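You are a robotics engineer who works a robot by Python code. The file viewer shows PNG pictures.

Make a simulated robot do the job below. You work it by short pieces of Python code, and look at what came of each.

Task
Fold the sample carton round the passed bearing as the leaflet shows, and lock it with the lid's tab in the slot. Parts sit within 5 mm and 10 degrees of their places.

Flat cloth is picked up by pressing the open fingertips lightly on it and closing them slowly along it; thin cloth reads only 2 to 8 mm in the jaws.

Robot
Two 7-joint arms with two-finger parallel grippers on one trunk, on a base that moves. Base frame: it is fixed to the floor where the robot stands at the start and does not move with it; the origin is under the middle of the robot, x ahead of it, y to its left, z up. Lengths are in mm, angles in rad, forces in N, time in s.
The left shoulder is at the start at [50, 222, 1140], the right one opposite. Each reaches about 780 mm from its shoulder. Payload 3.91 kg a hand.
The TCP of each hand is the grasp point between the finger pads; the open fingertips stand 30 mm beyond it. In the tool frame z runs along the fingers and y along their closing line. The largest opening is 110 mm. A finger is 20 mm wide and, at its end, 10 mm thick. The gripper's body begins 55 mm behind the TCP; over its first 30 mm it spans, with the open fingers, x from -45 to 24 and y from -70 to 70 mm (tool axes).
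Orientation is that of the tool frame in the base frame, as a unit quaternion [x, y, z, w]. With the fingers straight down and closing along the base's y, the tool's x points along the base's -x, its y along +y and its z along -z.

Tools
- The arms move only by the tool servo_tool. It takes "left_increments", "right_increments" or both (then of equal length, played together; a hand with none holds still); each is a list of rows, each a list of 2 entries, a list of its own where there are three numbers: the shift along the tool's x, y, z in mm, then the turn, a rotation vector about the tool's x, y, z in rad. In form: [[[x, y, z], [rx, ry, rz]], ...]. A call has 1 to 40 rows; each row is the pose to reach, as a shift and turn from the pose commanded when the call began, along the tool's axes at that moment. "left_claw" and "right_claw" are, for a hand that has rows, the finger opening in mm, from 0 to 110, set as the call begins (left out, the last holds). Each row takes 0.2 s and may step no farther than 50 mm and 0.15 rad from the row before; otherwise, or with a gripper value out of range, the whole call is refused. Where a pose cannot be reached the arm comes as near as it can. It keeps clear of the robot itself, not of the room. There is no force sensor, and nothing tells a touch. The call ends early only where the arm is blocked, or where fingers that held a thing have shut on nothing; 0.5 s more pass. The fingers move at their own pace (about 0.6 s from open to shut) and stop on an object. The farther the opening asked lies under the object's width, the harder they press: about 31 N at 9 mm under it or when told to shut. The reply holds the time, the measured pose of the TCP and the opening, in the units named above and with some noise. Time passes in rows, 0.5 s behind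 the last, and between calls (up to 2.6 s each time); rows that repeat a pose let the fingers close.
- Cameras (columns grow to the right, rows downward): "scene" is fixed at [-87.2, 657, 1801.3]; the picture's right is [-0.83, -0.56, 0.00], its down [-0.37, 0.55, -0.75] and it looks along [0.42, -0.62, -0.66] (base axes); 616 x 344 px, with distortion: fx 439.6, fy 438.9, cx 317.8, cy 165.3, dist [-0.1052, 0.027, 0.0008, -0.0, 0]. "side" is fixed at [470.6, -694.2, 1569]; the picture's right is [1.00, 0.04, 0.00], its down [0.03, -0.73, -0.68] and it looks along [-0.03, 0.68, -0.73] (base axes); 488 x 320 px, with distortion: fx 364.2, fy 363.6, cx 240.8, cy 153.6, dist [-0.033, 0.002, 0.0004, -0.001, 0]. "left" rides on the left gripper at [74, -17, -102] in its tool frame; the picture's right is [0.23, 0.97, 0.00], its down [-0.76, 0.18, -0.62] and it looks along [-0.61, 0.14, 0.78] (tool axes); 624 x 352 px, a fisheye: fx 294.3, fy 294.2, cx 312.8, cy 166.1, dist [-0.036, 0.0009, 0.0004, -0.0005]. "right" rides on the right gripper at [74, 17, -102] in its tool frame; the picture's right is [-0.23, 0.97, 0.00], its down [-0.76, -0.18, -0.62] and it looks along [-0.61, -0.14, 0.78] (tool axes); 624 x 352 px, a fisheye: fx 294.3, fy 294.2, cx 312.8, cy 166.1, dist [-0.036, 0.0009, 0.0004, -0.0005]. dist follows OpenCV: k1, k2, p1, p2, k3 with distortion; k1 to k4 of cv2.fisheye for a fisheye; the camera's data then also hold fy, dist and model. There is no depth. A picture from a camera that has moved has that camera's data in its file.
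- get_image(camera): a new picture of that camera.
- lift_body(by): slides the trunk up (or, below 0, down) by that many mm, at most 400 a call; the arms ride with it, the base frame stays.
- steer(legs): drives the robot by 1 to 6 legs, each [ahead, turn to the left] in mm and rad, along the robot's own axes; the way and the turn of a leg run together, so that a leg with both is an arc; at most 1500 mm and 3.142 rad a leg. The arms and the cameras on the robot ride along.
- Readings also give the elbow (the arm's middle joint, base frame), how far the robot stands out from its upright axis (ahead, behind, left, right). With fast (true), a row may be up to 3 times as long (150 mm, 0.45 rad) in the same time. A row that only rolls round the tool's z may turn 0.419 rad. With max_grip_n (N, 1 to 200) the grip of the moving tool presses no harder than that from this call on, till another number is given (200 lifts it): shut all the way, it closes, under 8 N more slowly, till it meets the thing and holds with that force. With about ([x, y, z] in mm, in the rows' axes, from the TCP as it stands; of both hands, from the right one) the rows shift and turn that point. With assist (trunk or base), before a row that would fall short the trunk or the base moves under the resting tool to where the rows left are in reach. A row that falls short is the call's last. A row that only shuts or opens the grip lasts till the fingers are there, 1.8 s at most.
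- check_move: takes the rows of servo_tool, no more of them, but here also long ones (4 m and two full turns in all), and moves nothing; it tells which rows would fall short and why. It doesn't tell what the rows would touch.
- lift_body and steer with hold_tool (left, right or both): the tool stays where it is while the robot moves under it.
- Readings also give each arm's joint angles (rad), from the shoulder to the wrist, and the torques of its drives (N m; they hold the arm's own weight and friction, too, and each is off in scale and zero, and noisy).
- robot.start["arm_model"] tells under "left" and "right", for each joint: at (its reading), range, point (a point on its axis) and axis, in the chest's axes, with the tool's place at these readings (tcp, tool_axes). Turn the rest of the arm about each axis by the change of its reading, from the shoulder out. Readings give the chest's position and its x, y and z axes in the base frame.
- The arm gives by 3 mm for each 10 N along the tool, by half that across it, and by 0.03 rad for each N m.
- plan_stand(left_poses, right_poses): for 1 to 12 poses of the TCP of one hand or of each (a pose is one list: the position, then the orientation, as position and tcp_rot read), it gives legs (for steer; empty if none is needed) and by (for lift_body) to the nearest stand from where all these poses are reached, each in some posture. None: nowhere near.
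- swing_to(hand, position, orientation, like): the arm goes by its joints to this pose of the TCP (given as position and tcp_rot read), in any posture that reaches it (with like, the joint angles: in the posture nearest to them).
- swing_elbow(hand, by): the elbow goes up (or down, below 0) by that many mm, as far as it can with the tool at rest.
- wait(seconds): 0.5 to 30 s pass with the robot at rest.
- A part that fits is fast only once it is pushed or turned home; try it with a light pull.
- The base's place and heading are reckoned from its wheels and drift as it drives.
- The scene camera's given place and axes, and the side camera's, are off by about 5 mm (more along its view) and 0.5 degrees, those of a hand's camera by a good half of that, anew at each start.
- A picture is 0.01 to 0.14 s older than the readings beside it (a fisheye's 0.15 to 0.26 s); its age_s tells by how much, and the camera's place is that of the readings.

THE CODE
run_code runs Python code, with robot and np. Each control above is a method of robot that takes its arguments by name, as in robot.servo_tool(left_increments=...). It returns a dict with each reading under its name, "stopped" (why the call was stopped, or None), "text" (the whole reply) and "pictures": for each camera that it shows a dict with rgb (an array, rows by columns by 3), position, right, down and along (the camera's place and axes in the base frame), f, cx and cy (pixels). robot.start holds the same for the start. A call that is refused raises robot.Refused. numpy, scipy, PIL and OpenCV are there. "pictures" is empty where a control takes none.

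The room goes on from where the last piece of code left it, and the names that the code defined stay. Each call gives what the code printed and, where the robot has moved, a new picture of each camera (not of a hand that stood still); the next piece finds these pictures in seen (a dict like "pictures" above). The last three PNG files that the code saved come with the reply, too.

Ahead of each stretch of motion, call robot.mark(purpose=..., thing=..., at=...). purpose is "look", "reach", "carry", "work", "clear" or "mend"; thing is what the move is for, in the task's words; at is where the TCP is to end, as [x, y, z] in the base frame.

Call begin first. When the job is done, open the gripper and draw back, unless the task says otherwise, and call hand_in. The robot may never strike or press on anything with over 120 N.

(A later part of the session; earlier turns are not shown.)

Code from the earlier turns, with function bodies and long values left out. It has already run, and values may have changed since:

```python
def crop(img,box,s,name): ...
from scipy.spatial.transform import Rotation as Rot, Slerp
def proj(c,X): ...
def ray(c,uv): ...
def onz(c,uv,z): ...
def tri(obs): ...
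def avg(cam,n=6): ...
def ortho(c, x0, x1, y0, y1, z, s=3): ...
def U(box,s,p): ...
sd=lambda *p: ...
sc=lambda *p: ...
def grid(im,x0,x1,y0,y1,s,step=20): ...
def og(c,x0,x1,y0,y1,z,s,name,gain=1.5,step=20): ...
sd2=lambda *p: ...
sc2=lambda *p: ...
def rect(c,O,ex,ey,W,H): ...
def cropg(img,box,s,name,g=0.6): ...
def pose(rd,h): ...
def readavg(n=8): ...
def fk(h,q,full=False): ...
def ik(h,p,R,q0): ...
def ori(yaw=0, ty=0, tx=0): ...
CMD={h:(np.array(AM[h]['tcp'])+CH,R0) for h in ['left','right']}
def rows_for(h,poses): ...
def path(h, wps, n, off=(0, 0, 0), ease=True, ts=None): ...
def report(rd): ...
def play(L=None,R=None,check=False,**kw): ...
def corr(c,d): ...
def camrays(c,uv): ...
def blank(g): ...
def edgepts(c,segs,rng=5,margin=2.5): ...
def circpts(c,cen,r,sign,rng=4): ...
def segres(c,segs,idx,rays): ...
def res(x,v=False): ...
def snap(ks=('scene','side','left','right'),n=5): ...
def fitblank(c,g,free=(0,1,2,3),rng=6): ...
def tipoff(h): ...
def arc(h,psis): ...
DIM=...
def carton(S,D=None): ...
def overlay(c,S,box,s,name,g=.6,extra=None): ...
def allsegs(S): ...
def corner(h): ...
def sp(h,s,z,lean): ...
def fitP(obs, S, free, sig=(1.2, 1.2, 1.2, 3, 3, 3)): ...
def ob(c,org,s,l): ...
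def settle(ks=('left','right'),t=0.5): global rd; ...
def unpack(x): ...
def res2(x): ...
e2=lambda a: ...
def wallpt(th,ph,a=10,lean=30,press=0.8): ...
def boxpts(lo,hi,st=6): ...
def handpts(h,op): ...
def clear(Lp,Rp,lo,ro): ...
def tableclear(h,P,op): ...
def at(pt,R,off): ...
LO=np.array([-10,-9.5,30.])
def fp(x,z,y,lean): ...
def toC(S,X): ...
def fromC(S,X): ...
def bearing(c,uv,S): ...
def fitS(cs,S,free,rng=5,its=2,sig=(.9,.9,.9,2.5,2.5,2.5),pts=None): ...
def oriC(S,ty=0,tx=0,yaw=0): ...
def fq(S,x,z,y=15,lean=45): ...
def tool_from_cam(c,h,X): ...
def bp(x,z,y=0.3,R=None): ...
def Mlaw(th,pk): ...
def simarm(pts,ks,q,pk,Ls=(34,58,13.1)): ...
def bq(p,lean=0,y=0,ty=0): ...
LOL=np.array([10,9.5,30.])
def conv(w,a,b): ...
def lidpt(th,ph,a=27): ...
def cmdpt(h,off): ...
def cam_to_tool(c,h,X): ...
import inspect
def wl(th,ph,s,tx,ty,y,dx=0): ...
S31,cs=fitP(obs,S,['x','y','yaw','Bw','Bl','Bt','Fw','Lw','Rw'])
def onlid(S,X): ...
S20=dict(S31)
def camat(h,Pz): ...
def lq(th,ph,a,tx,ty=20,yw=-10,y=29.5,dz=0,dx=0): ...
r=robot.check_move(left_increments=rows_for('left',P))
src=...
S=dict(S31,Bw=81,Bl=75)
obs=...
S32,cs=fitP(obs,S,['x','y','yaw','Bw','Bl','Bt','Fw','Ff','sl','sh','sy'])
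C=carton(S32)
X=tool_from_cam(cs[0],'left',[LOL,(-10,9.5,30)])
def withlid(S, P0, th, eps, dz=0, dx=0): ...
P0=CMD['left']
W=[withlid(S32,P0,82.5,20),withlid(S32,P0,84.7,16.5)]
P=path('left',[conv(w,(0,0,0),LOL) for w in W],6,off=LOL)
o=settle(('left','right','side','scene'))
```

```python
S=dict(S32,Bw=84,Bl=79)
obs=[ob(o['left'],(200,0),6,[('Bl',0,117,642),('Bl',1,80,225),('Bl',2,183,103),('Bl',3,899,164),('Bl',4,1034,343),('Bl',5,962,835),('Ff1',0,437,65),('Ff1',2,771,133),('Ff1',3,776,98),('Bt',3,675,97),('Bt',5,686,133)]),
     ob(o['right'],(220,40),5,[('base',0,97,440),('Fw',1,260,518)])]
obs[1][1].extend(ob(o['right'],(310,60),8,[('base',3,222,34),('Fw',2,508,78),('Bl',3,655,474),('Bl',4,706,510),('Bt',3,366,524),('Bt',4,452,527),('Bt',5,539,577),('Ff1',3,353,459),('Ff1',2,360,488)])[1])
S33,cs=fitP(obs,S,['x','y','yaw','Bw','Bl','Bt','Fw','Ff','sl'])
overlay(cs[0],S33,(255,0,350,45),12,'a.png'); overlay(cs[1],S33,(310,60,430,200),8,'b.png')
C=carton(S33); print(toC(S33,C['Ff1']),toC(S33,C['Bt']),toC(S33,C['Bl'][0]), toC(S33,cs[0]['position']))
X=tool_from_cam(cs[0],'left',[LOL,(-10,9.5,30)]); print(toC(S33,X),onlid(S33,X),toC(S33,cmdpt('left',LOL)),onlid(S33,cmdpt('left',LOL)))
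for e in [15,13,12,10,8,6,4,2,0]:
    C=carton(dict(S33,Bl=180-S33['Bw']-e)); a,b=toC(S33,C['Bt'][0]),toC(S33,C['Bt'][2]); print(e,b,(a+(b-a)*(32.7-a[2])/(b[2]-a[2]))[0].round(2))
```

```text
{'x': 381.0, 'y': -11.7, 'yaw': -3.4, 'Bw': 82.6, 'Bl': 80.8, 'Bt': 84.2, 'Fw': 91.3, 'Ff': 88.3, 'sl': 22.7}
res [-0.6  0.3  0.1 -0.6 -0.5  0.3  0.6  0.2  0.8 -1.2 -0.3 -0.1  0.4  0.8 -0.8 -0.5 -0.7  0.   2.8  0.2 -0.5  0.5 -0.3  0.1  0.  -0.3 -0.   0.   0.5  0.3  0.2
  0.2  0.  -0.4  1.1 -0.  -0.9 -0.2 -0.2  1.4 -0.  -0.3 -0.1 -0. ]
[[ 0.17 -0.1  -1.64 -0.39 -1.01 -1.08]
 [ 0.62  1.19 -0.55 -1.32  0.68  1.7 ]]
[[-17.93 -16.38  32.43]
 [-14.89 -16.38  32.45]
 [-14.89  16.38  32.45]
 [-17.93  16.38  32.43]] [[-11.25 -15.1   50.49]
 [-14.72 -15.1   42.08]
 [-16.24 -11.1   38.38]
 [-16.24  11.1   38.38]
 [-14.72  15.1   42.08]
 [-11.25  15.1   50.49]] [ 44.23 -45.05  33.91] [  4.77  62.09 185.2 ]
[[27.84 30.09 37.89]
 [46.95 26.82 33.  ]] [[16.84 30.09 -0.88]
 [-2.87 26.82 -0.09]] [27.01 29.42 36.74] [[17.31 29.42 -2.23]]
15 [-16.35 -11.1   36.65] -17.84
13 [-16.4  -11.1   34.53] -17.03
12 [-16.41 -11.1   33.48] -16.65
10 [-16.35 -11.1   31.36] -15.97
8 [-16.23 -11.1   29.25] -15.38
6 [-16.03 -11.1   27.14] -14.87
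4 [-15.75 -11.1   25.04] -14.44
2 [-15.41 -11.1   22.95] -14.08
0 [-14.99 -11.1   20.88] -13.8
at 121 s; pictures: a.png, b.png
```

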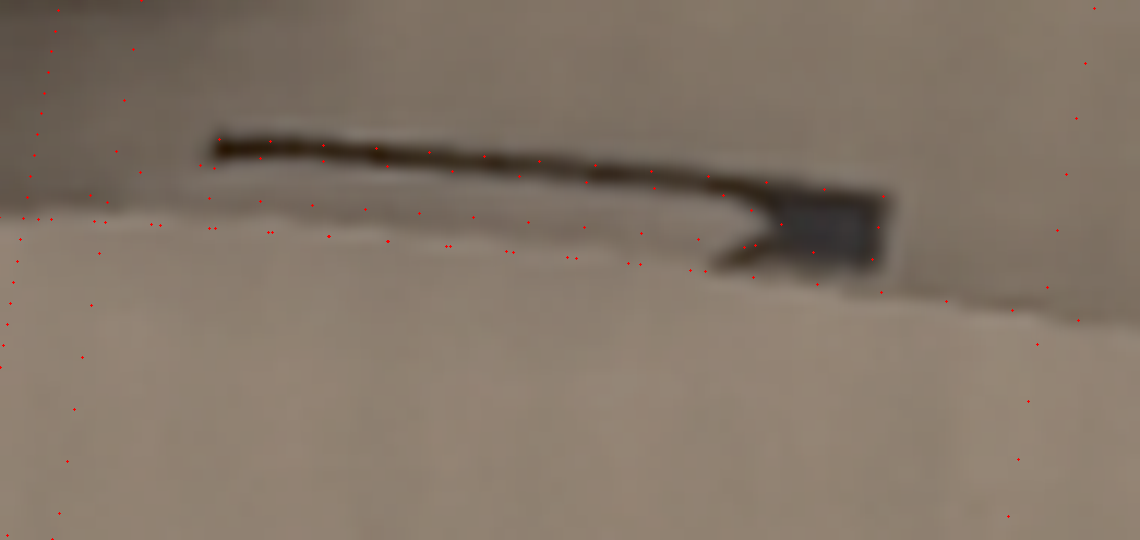

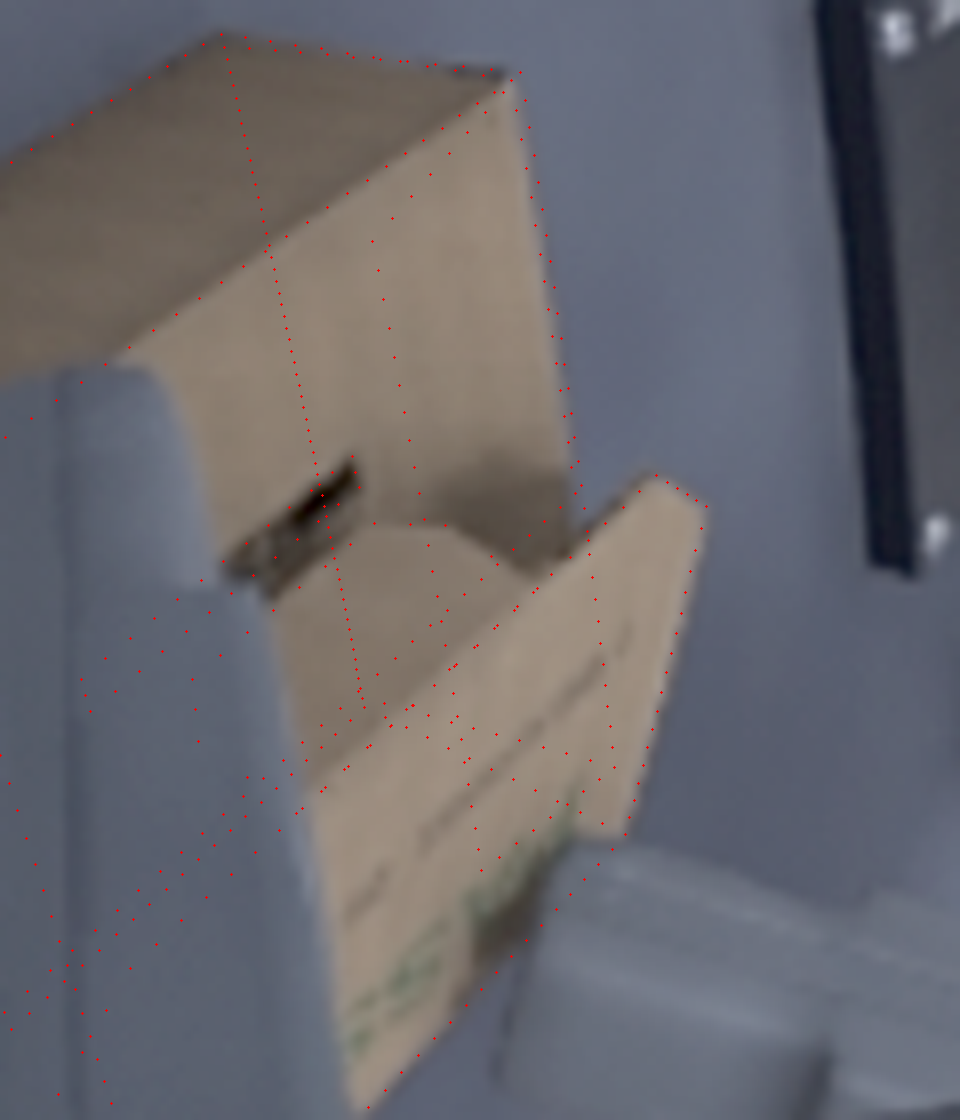

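```python
P0=CMD['left']
W=[withlid(S33,P0,83.6,13),withlid(S33,P0,84.2,9)]
P=path('left',[conv(w,(0,0,0),LOL) for w in W],6,off=LOL)
robot.mark(purpose='work',thing="lid's tab into the slot",at=P[-1][0].tolist())
rd=play(L=P)
o=settle(('left','right','side','scene'))
cropg(o['left']['rgb'],(200,0,410,150),6,'a.png')
cropg(o['right']['rgb'],(310,60,430,200),8,'c.png')
```

```text
left tcp [422.8  15.6 918.8] err [0.79 0.46 3.35] rot err(mrad) [-3.  4.  2.] open 0.0 q [ 1.47  0.45 -1.63  1.6  -1.34  1.25 -2.25] tq [14.62  0.73  6.13  1.27  0.01  0.17  0.06]
right tcp [339.9 -52.6 909.9] err [0.51 0.3  1.37] rot err(mrad) [ 6. -4.  2.] open 0.0 q [ 1.18  0.95 -1.54  2.2  -1.68  0.71 -1.92] tq [ 7.45  2.05  3.77  1.33  0.06 -0.02  0.07]
t 122.7 stopped None chest [-0.8, 0.1, 1149.8] [1.8, 4.0, -0.001]
left tcp [423.2  15.3 918.5] err [1.19 0.16 3.05] rot err(mrad) [ 3. -3.  2.] open 0.0 q [ 1.48  0.45 -1.63  1.6  -1.35  1.25 -2.25] tq [15.17 -0.67  6.3   1.38  0.23 -0.08  0.07]
right tcp [339.9 -52.5 909.9] err [0.51 0.4  1.37] rot err(mrad) [ 6. -4.  2.] open 0.0 q [ 1.18  0.95 -1.54  2.2  -1.68  0.71 -1.92] tq [ 7.64  1.99  3.8   1.35  0.05 -0.03  0.03]
t 123.2 stopped None chest [-0.8, 0.2, 1149.8] [1.8, 4.0, -0.001]
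at 123 s; pictures: scene, left, side, a.png, c.png
```

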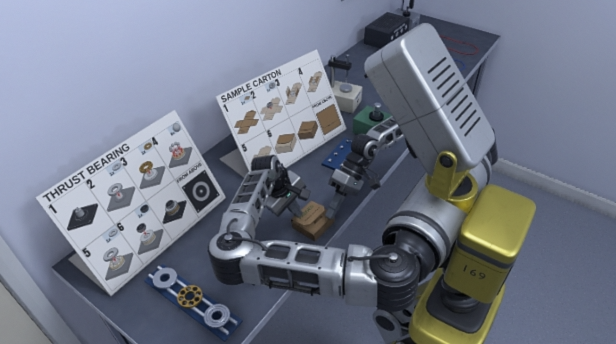

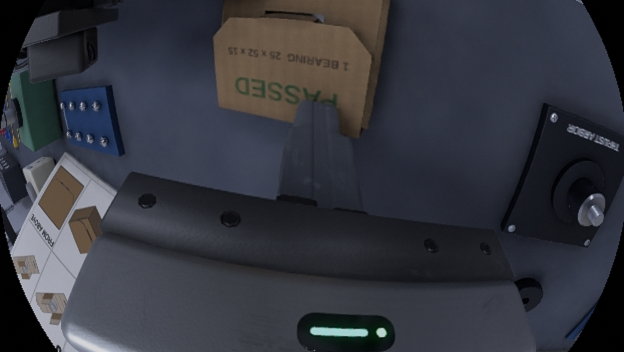

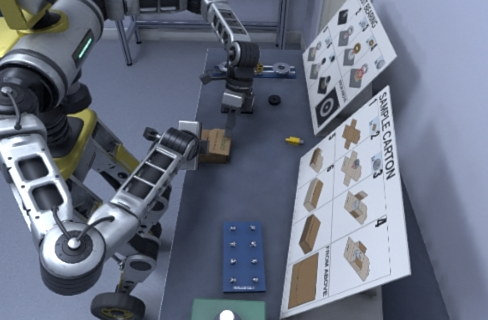

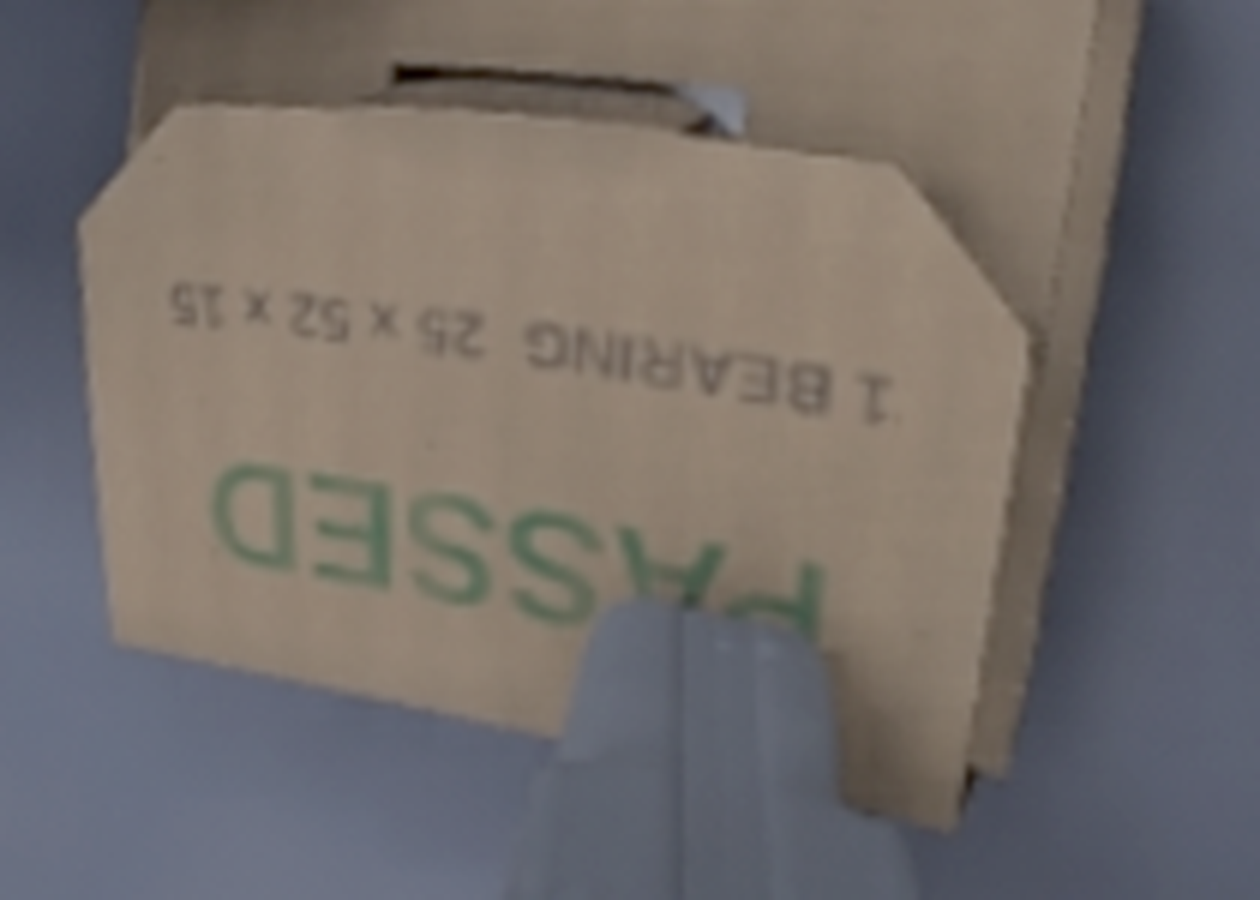

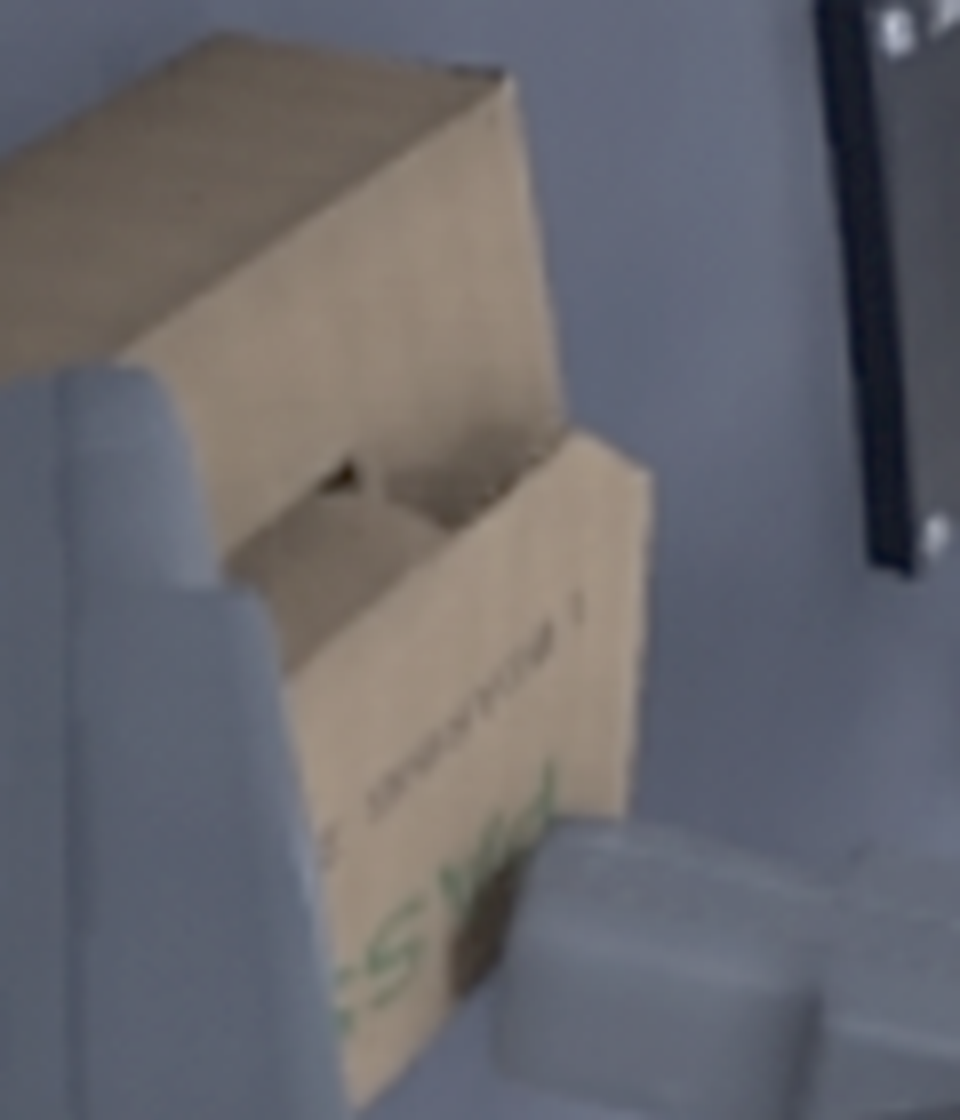

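```python
W=[withlid(S33,P0,86.7,5.5),withlid(S33,P0,89,1.5),withlid(S33,P0,90,-1.5)]
P=path('left',[conv(w,(0,0,0),LOL) for w in W],8,off=LOL)
print([clear(p,CMD['right'],0,0)[0] for p in P])
r=robot.check_move(left_increments=rows_for('left',P)); print(r['text'])
if 'every row is in reach' in r['text']:
    robot.mark(purpose='work',thing="lid's tab into the slot",at=P[-1][0].tolist())
    rd=play(L=P)
    o=settle(('left','right','side','scene'))
    cropg(o['left']['rgb'],(200,0,410,150),6,'a.png')
    cropg(o['side']['rgb'],(185,95,295,175),9,'b.png')
    cropg(o['right']['rgb'],(310,60,430,200),8,'c.png')
```

```text
[np.float64(45.3), np.float64(44.7), np.float64(44.2), np.float64(43.5), np.float64(43.0), np.float64(42.4), np.float64(42.2), np.float64(41.9)]
every row is in reach
left tcp [413.4  15.7 917.5] err [0.35 0.04 3.1 ] rot err(mrad) [-2.  2.  0.] open 0.0 q [ 1.5   0.51 -1.66  1.8  -1.54  1.13 -2.12] tq [13.51  0.78  5.09  1.54  0.1   0.44  0.08]
right tcp [339.9 -52.6 909.9] err [0.51 0.3  1.37] rot err(mrad) [ 6. -4.  2.] open 0.0 q [ 1.18  0.95 -1.54  2.2  -1.68  0.71 -1.92] tq [ 7.54  1.78  3.64  1.02  0.07 -0.03 -0.02]
t 124.9 stopped None chest [-0.8, 0.0, 1149.8] [1.8, 4.0, -0.001]
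left tcp [413.4  15.8 917.4] err [0.35 0.14 3.  ] rot err(mrad) [-6.  4.  2.] open 0.0 q [ 1.5   0.51 -1.66  1.8  -1.54  1.13 -2.12] tq [12.89  0.79  5.21  1.41  0.16  0.49  0.03]
right tcp [339.9 -52.6 909.9] err [0.51 0.3  1.37] rot err(mrad) [ 6. -4.  2.] open 0.0 q [ 1.18  0.95 -1.54  2.2  -1.68  0.71 -1.93] tq [ 7.74  1.88  3.68  1.32 -0.01 -0.02  0.  ]
t 125.4 stopped None chest [-0.7, 0.0, 1149.8] [1.8, 4.0, -0.001]
at 125 s; pictures: scene, left, side, a.png, b.png, c.png
```

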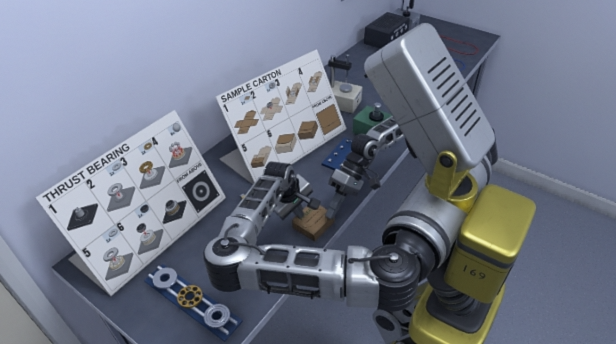

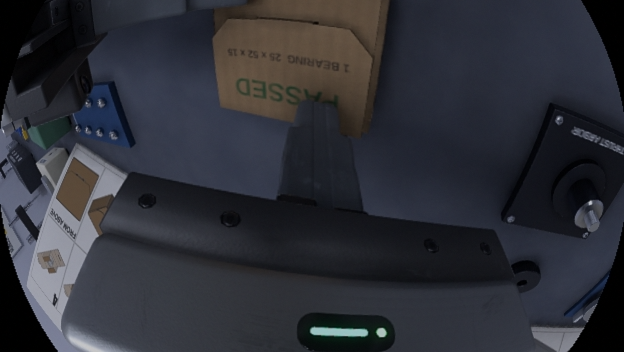

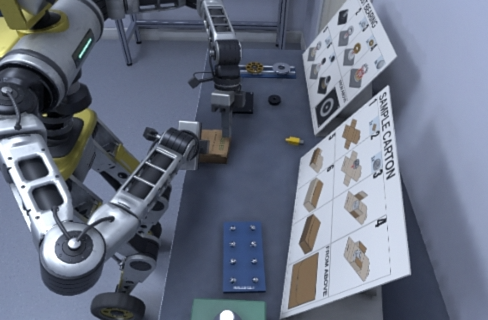

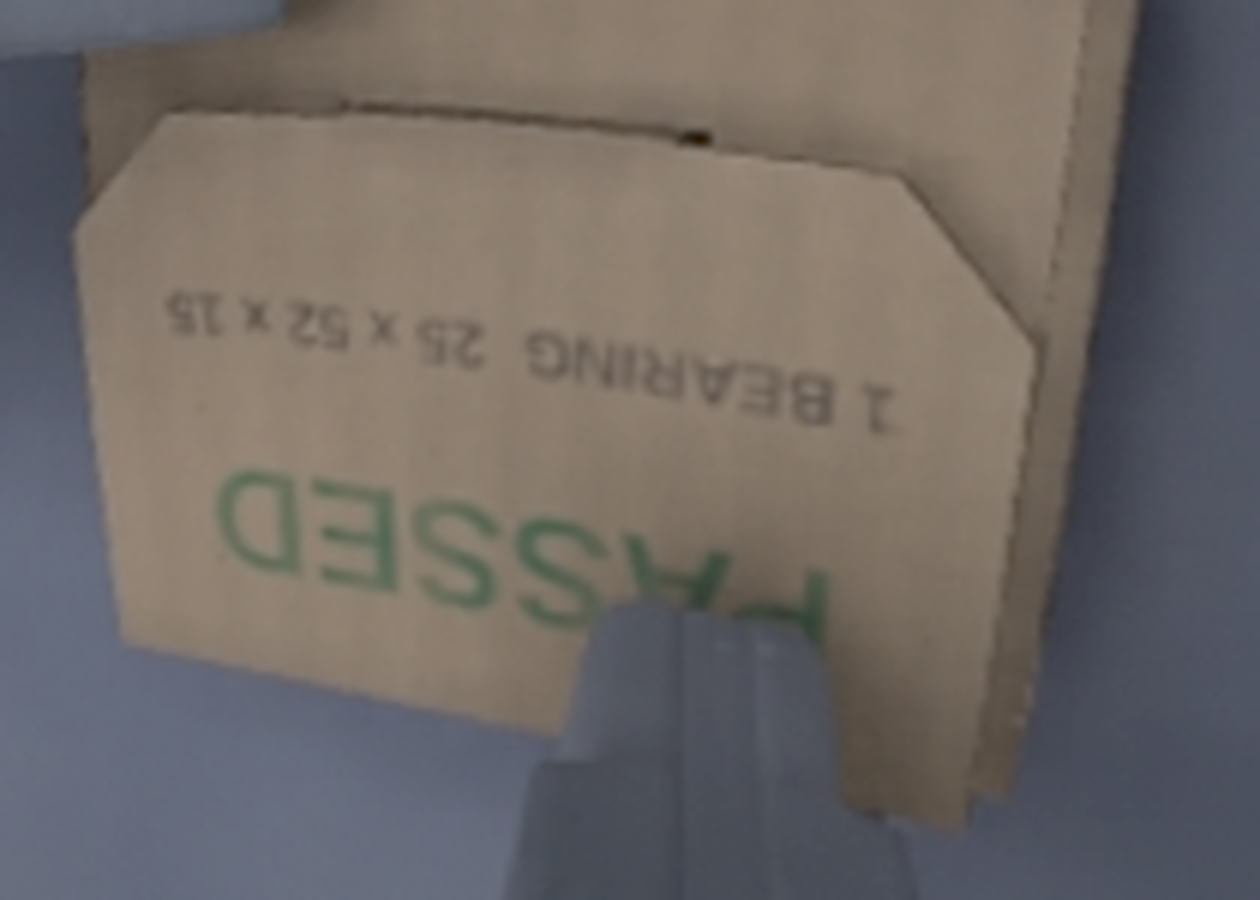

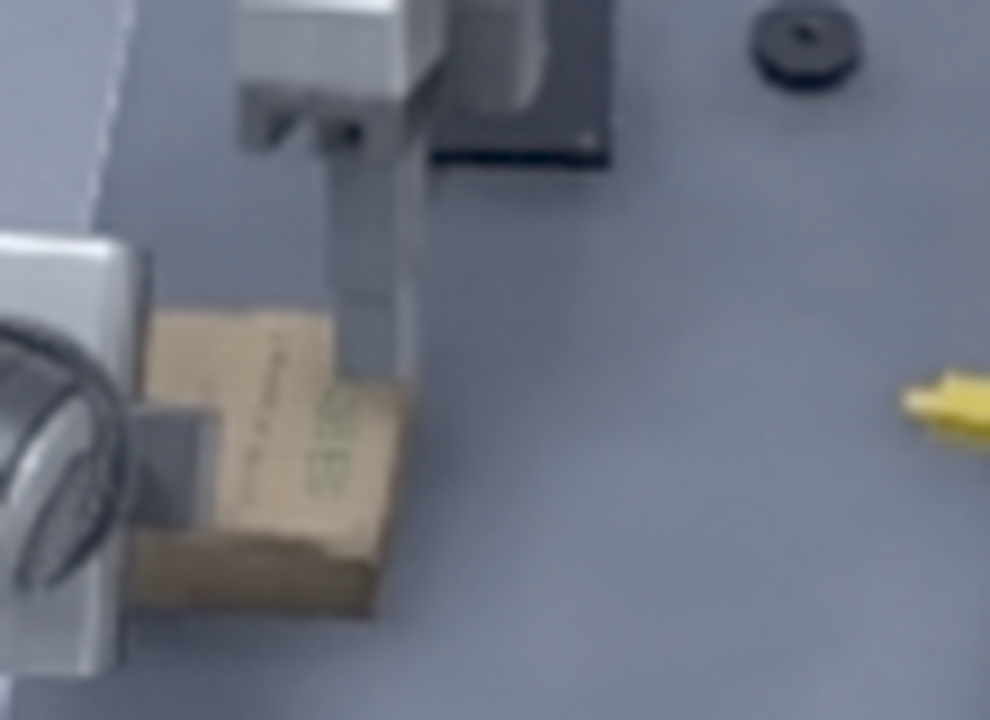

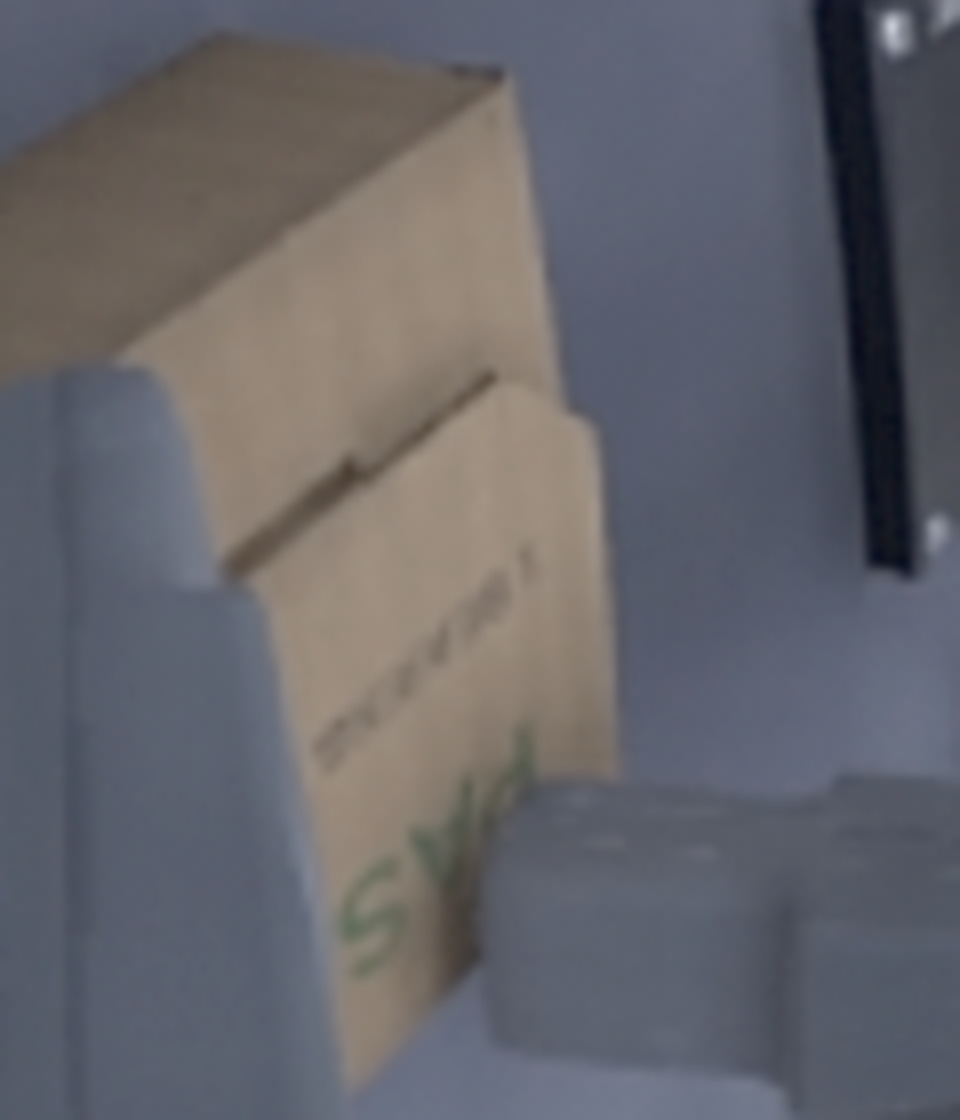

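```python
S=dict(S33,Bw=88,Bl=92)
obs=[ob(o['left'],(200,0),6,[('Bl',0,122,641),('Bl',1,73,236),('Bl',2,172,114),('Bl',3,902,176),('Bl',4,1037,351),('Bl',5,966,831),('Ff1',3,712,132),('base',2,1015,800)]),
     ob(o['right'],(220,40),5,[('base',0,97,440),('Fw',1,260,518)]),
     ob(o['side'],(185,95),9,[('base',1,372,617)])]
obs[1][1].extend(ob(o['right'],(310,60),8,[('base',3,222,34),('Fw',2,508,78),('Bl',3,501,379),('Bl',4,596,425),('Bt',5,359,486),('Ff1',3,353,459)])[1])
S34,cs=fitP(obs,S,['x','y','yaw','Bw','Bl','Fw','Ff'])
overlay(cs[0],S34,(200,0,410,150),6,'a.png'); overlay(cs[1],S34,(220,40,460,230),5,'b.png')
cropg(o['left']['rgb'],(340,0,410,150),8,'c.png',g=.5)
C=carton(S34); print(toC(S34,C['Ff1']),toC(S34,C['Bt']),toC(S34,C['Bl'][0]), toC(S34,cs[0]['position']))
```

```text
{'x': 381.5, 'y': -12.1, 'yaw': -3.5, 'Bw': 89.9, 'Bl': 88.7, 'Fw': 89.8, 'Ff': 90.4}
res [ -0.1   0.4   0.4  -1.2  -0.2  -0.1  -0.3   0.4   0.3  -0.2  -0.4   1.   -0.6   0.4   2.9 -21.1  -0.3   1.   -0.4  -0.4   0.2   0.9   0.6   0.3  -0.1  -0.3
  -0.7   0.2   2.   -0.7  -0.3  -0.4   0.2  -0. ]
[[ 0.15 -0.26 -1.15  2.08  1.83  0.17]
 [ 0.38  0.98 -0.25 -2.29  0.93  0.02]
 [ 0.25 -0.04  0.01  0.24  1.55 -0.03]]
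[[-18.75 -16.38  32.21]
 [-15.71 -16.38  32.2 ]
 [-15.71  16.38  32.2 ]
 [-18.75  16.38  32.21]] [[-18.04 -15.1   35.54]
 [-19.16 -15.1   26.51]
 [-19.66 -11.1   22.54]
 [-19.66  11.1   22.54]
 [-19.16  15.1   26.51]
 [-18.04  15.1   35.54]] [ 39.84 -45.05  34.2 ] [-45.8   61.88 166.33]
at 125 s; pictures: a.png, b.png, c.png
```

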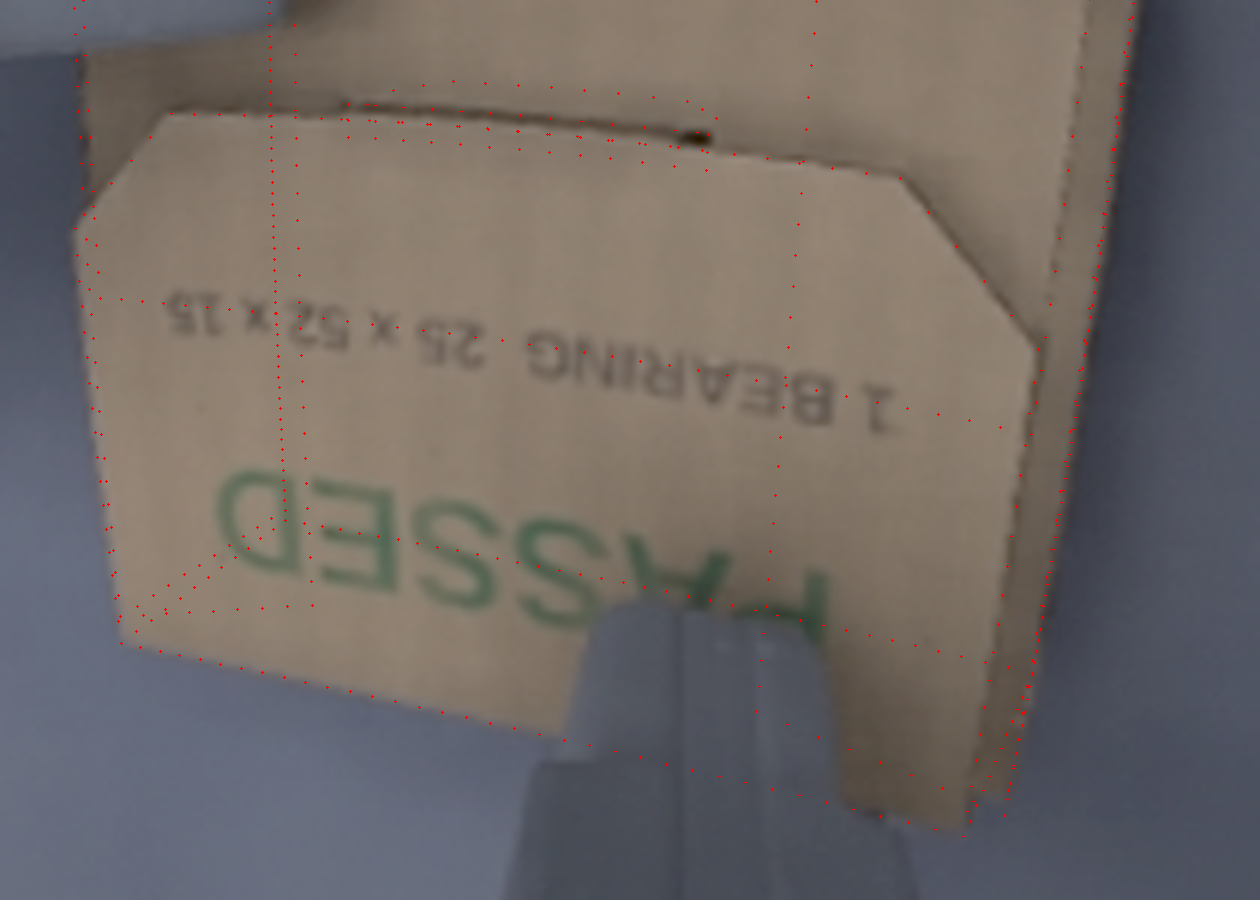

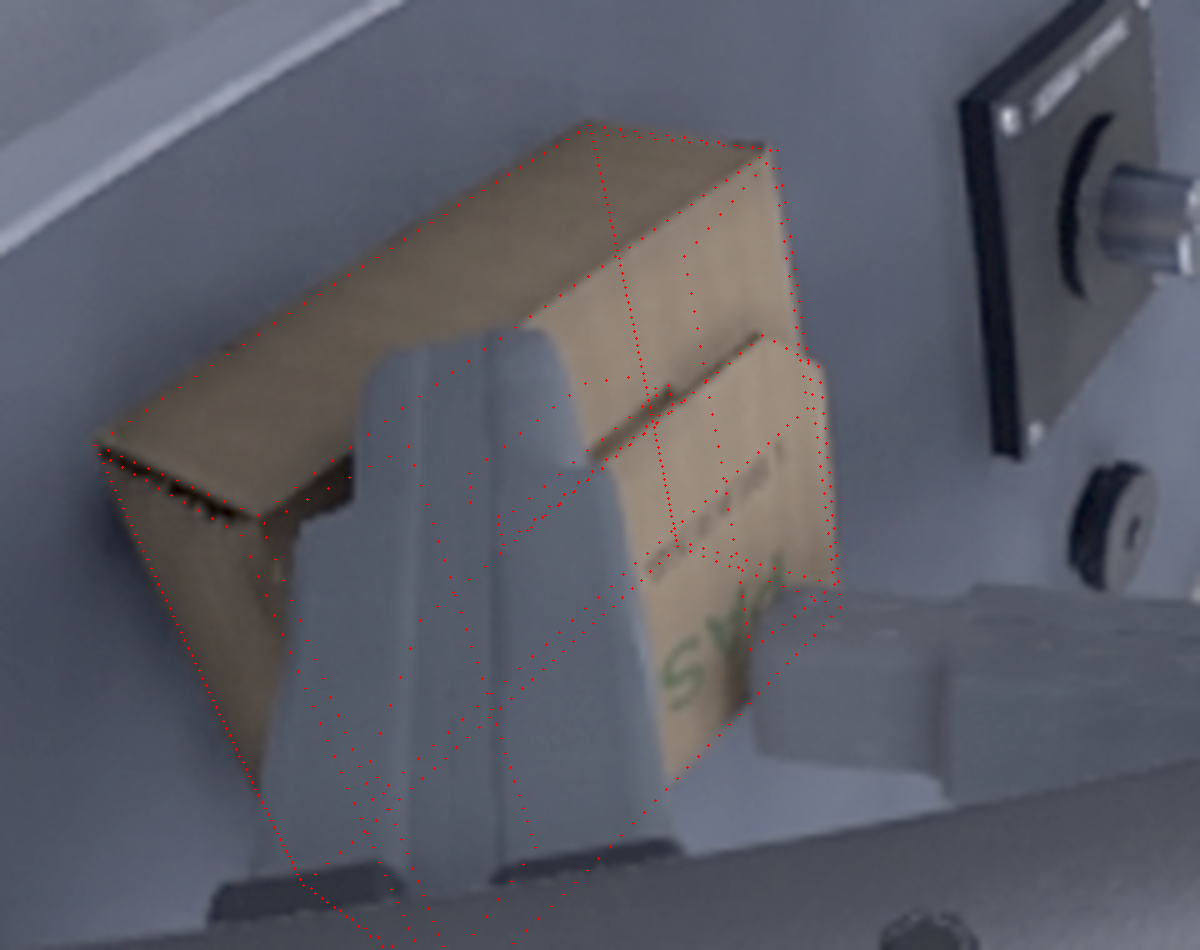

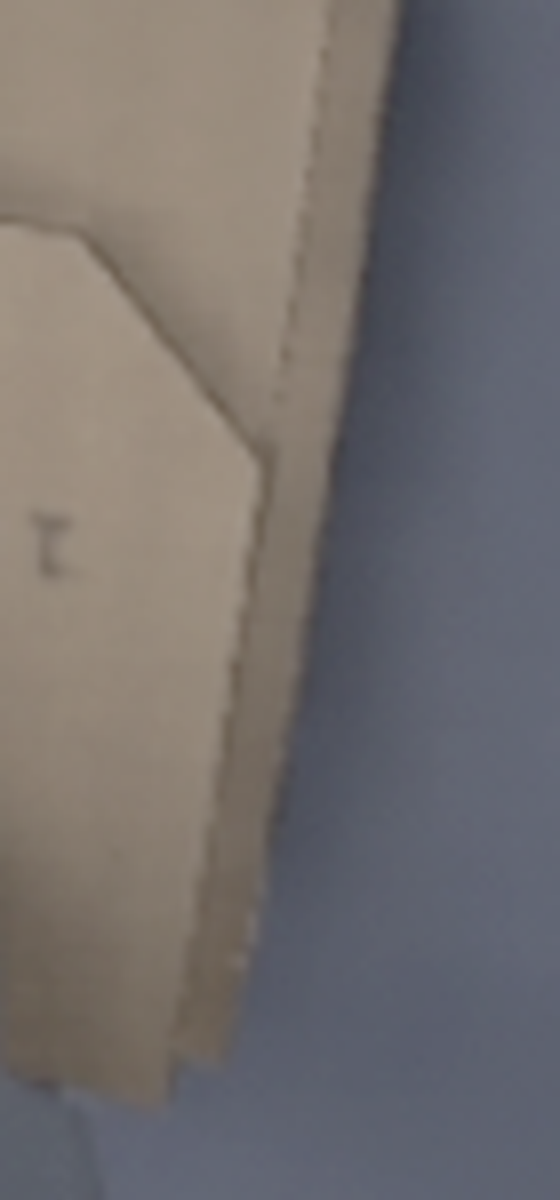

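```python
S20=dict(S34)
p=cmdpt('left',LOL); Rz=Rot.from_euler('z',S20['yaw'],degrees=True); Q=Rz*Rot.from_euler('y',-4,degrees=True)*Rz.inv()
P=path('left',[(p+Rz.apply([-.3,0,-1.8]),Q*CMD['left'][1])],4,off=LOL)
print([clear(p,CMD['right'],0,0)[0] for p in P])
robot.mark(purpose='work',thing="lid's tab home in the slot",at=P[-1][0].tolist())
rd=play(L=P)
o=settle(('left','right','side','scene'))
cropg(o['left']['rgb'],(200,0,410,150),6,'a.png')
cropg(o['right']['rgb'],(310,60,430,200),8,'c.png')
print(toC(S20,cmdpt('right',LO)))
```

```text
[np.float64(41.7), np.float64(41.4), np.float64(41.0), np.float64(40.8)]
left tcp [411.2  14.6 916.6] err [ 0.7  -1.22  3.53] rot err(mrad) [-1. -1.  4.] open 0.0 q [ 1.51  0.53 -1.7   1.86 -1.64  1.08 -2.05] tq [12.45 -0.02  4.2   1.29 -0.07  0.3   0.08]
right tcp [339.8 -52.6 909.9] err [0.41 0.3  1.37] rot err(mrad) [ 6. -4.  2.] open 0.0 q [ 1.17  0.95 -1.54  2.2  -1.68  0.71 -1.93] tq [ 7.97  2.26  3.51  1.34  0.08 -0.06  0.01]
t 126.4 stopped None chest [-0.5, 0.2, 1152.4] [1.8, 4.0, -0.001]
left tcp [411.2  14.6 916.6] err [ 0.7  -1.22  3.53] rot err(mrad) [-1. -1.  4.] open 0.0 q [ 1.51  0.52 -1.7   1.86 -1.64  1.08 -2.05] tq [11.99 -0.01  4.37  0.93 -0.01  0.35  0.03]
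right tcp [339.8 -52.6 909.9] err [0.41 0.3  1.37] rot err(mrad) [ 6. -4.  2.] open 0.0 q [ 1.17  0.95 -1.54  2.2  -1.68  0.71 -1.93] tq [ 7.64  2.01  3.71  1.28  0.03 -0.02  0.02]
t 126.9 stopped None chest [-0.4, 0.2, 1152.4] [1.8, 4.0, -0.001]
[-29.31 -28.96  29.8 ]
at 127 s; pictures: scene, left, side, a.png, c.png
```

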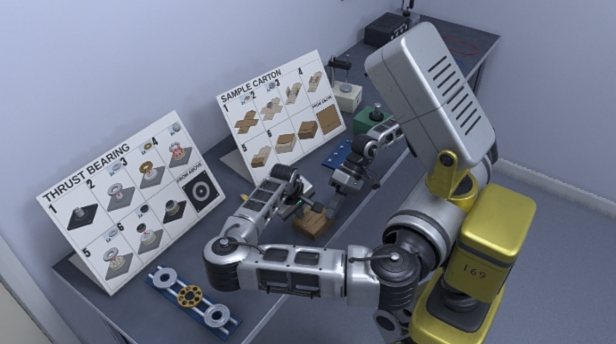

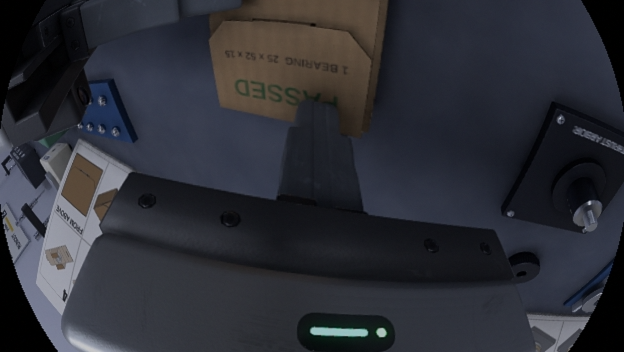

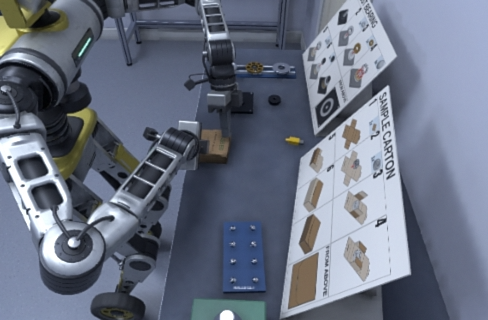

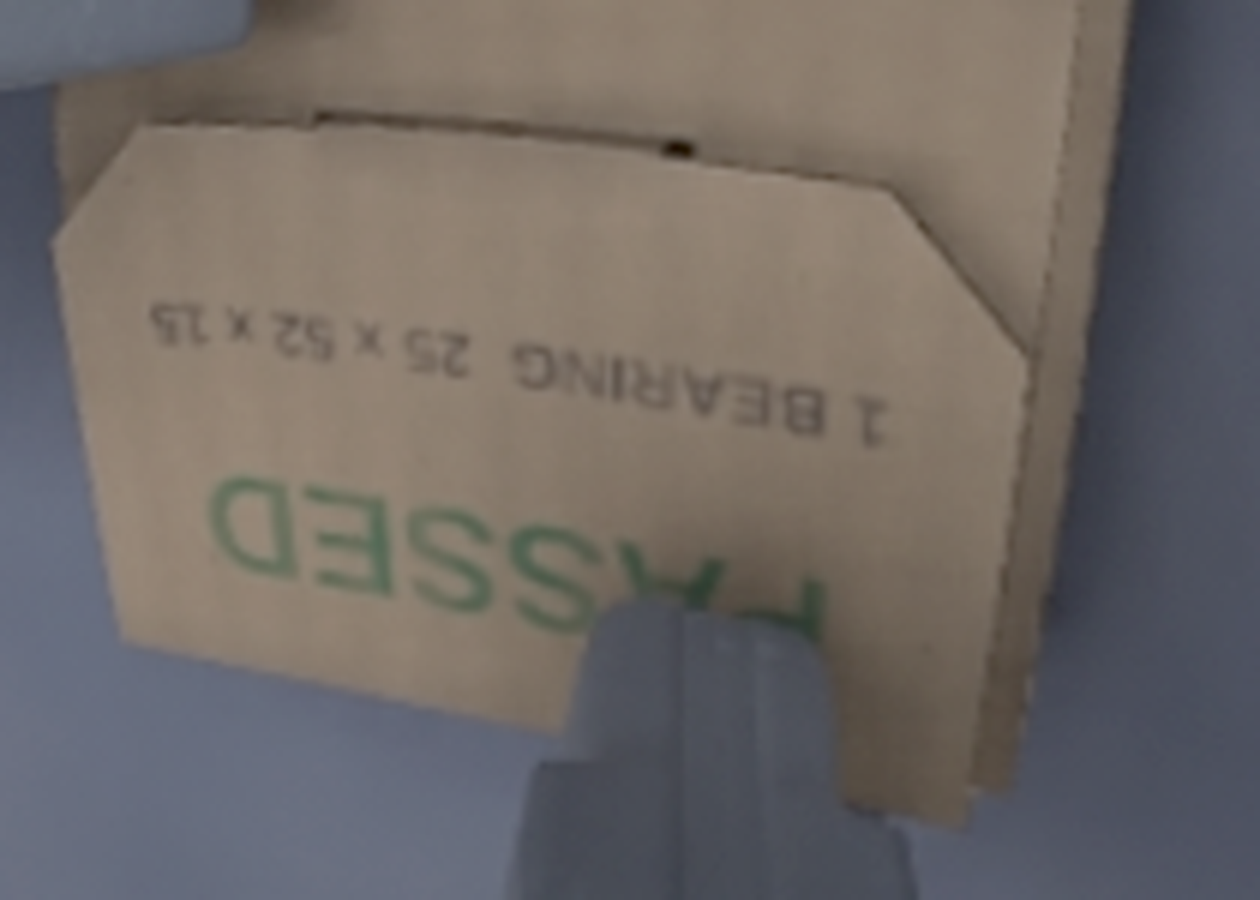

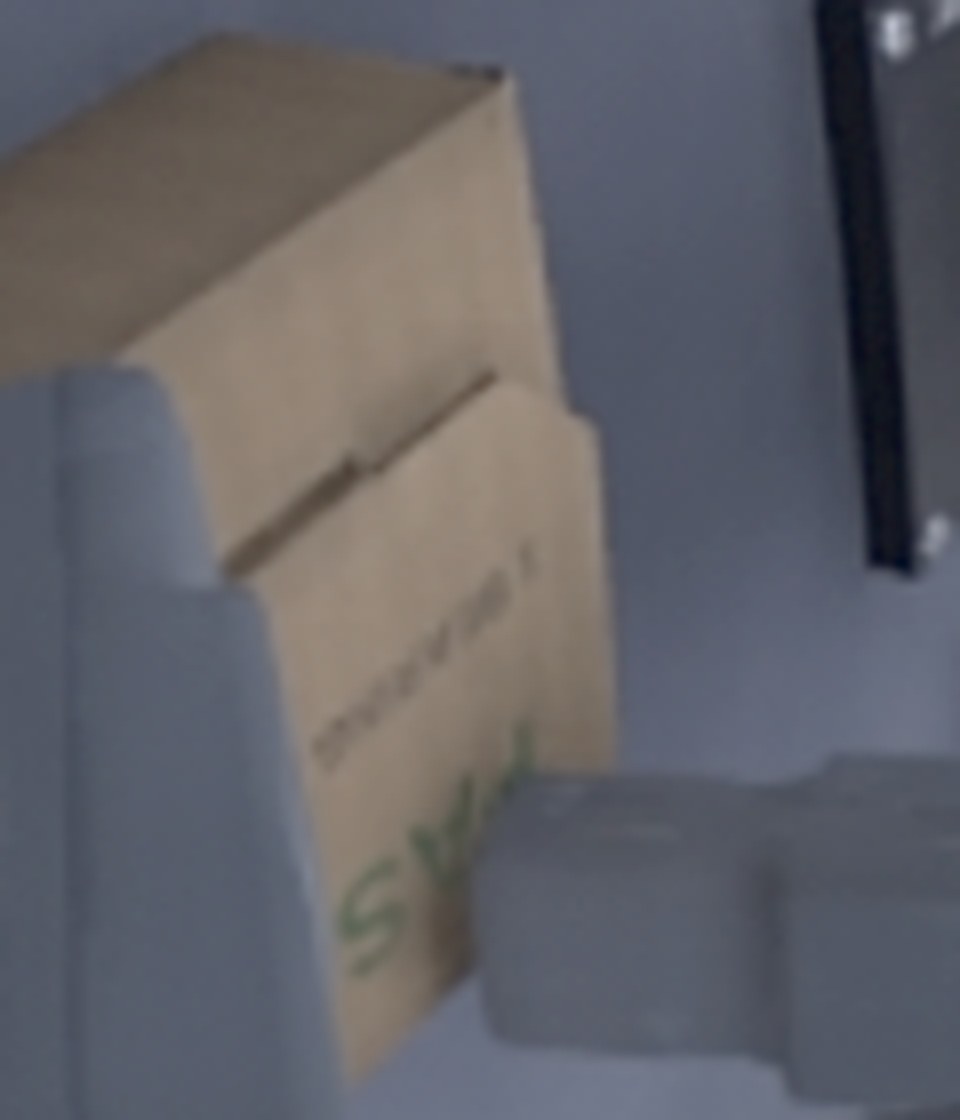

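```python
Rr=CMD['right'][1]
def rq(x,y,z): return (fromC(S20,[x,y,z]),Rr)
P=path('right',[rq(-28,-29,39),rq(-14,-27,42),rq(1,-25,39.5),rq(3,-25,33),rq(3,-25,29.3)],12,off=LO,ts=[3,5.3,7.6,10,12])
print([clear(CMD['left'],p,0,0)[0] for p in P])
r=robot.check_move(right_increments=rows_for('right',P)); print(r['text'])
if 'every row is in reach' in r['text'] and min(clear(CMD['left'],p,0,0)[0] for p in P)>20:
    robot.mark(purpose='work',thing="lid's tab home in the slot",at=P[-1][0].tolist())
    rd=play(R=P)
    o=settle(('left','right','side','scene'))
    cropg(o['left']['rgb'],(200,0,410,150),6,'a.png')
    cropg(o['side']['rgb'],(185,95,295,175),9,'b.png')
    cropg(o['right']['rgb'],(200,0,440,200),5,'c.png')
```

```text
[np.float64(41.1), np.float64(41.6), np.float64(42.2), np.float64(42.6), np.float64(40.4), np.float64(37.1), np.float64(32.2), np.float64(30.4), np.float64(29.2), np.float64(28.6), np.float64(28.3), np.float64(28.1)]
every row is in reach
left tcp [410.1  15.1 917.3] err [-0.4  -0.72  4.23] rot err(mrad) [ 1. -2.  3.] open 0.0 q [ 1.51  0.52 -1.7   1.86 -1.64  1.08 -2.05] tq [12.17  0.34  4.83  0.83 -0.16  0.21  0.05]
right tcp [370.7 -50.6 910.5] err [-1.18  0.3   2.47] rot err(mrad) [ 7. -2.  3.] open 0.0 q [ 1.18  0.9  -1.51  2.08 -1.57  0.73 -2.04] tq [ 7.21  2.37  3.25  0.03 -0.23  0.2  -0.05]
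t 129.4 stopped None chest [-0.7, 0.2, 1152.5] [1.8, 4.0, -0.001]
left tcp [410.2  15.1 917.2] err [-0.3  -0.72  4.13] rot err(mrad) [ 1. -2.  3.] open 0.0 q [ 1.51  0.52 -1.7   1.86 -1.64  1.08 -2.05] tq [12.6   0.41  4.81  0.87 -0.14  0.24  0.04]
right tcp [370.7 -50.6 910.4] err [-1.18  0.3   2.37] rot err(mrad) [10. -1.  5.] open 0.0 q [ 1.18  0.9  -1.51  2.08 -1.57  0.73 -2.04] tq [ 7.51  2.53  3.21  0.12 -0.27  0.28 -0.01]
t 129.9 stopped None chest [-0.7, 0.2, 1152.4] [1.8, 4.0, -0.001]
at 130 s; pictures: scene, right, side, a.png, b.png, c.png
```

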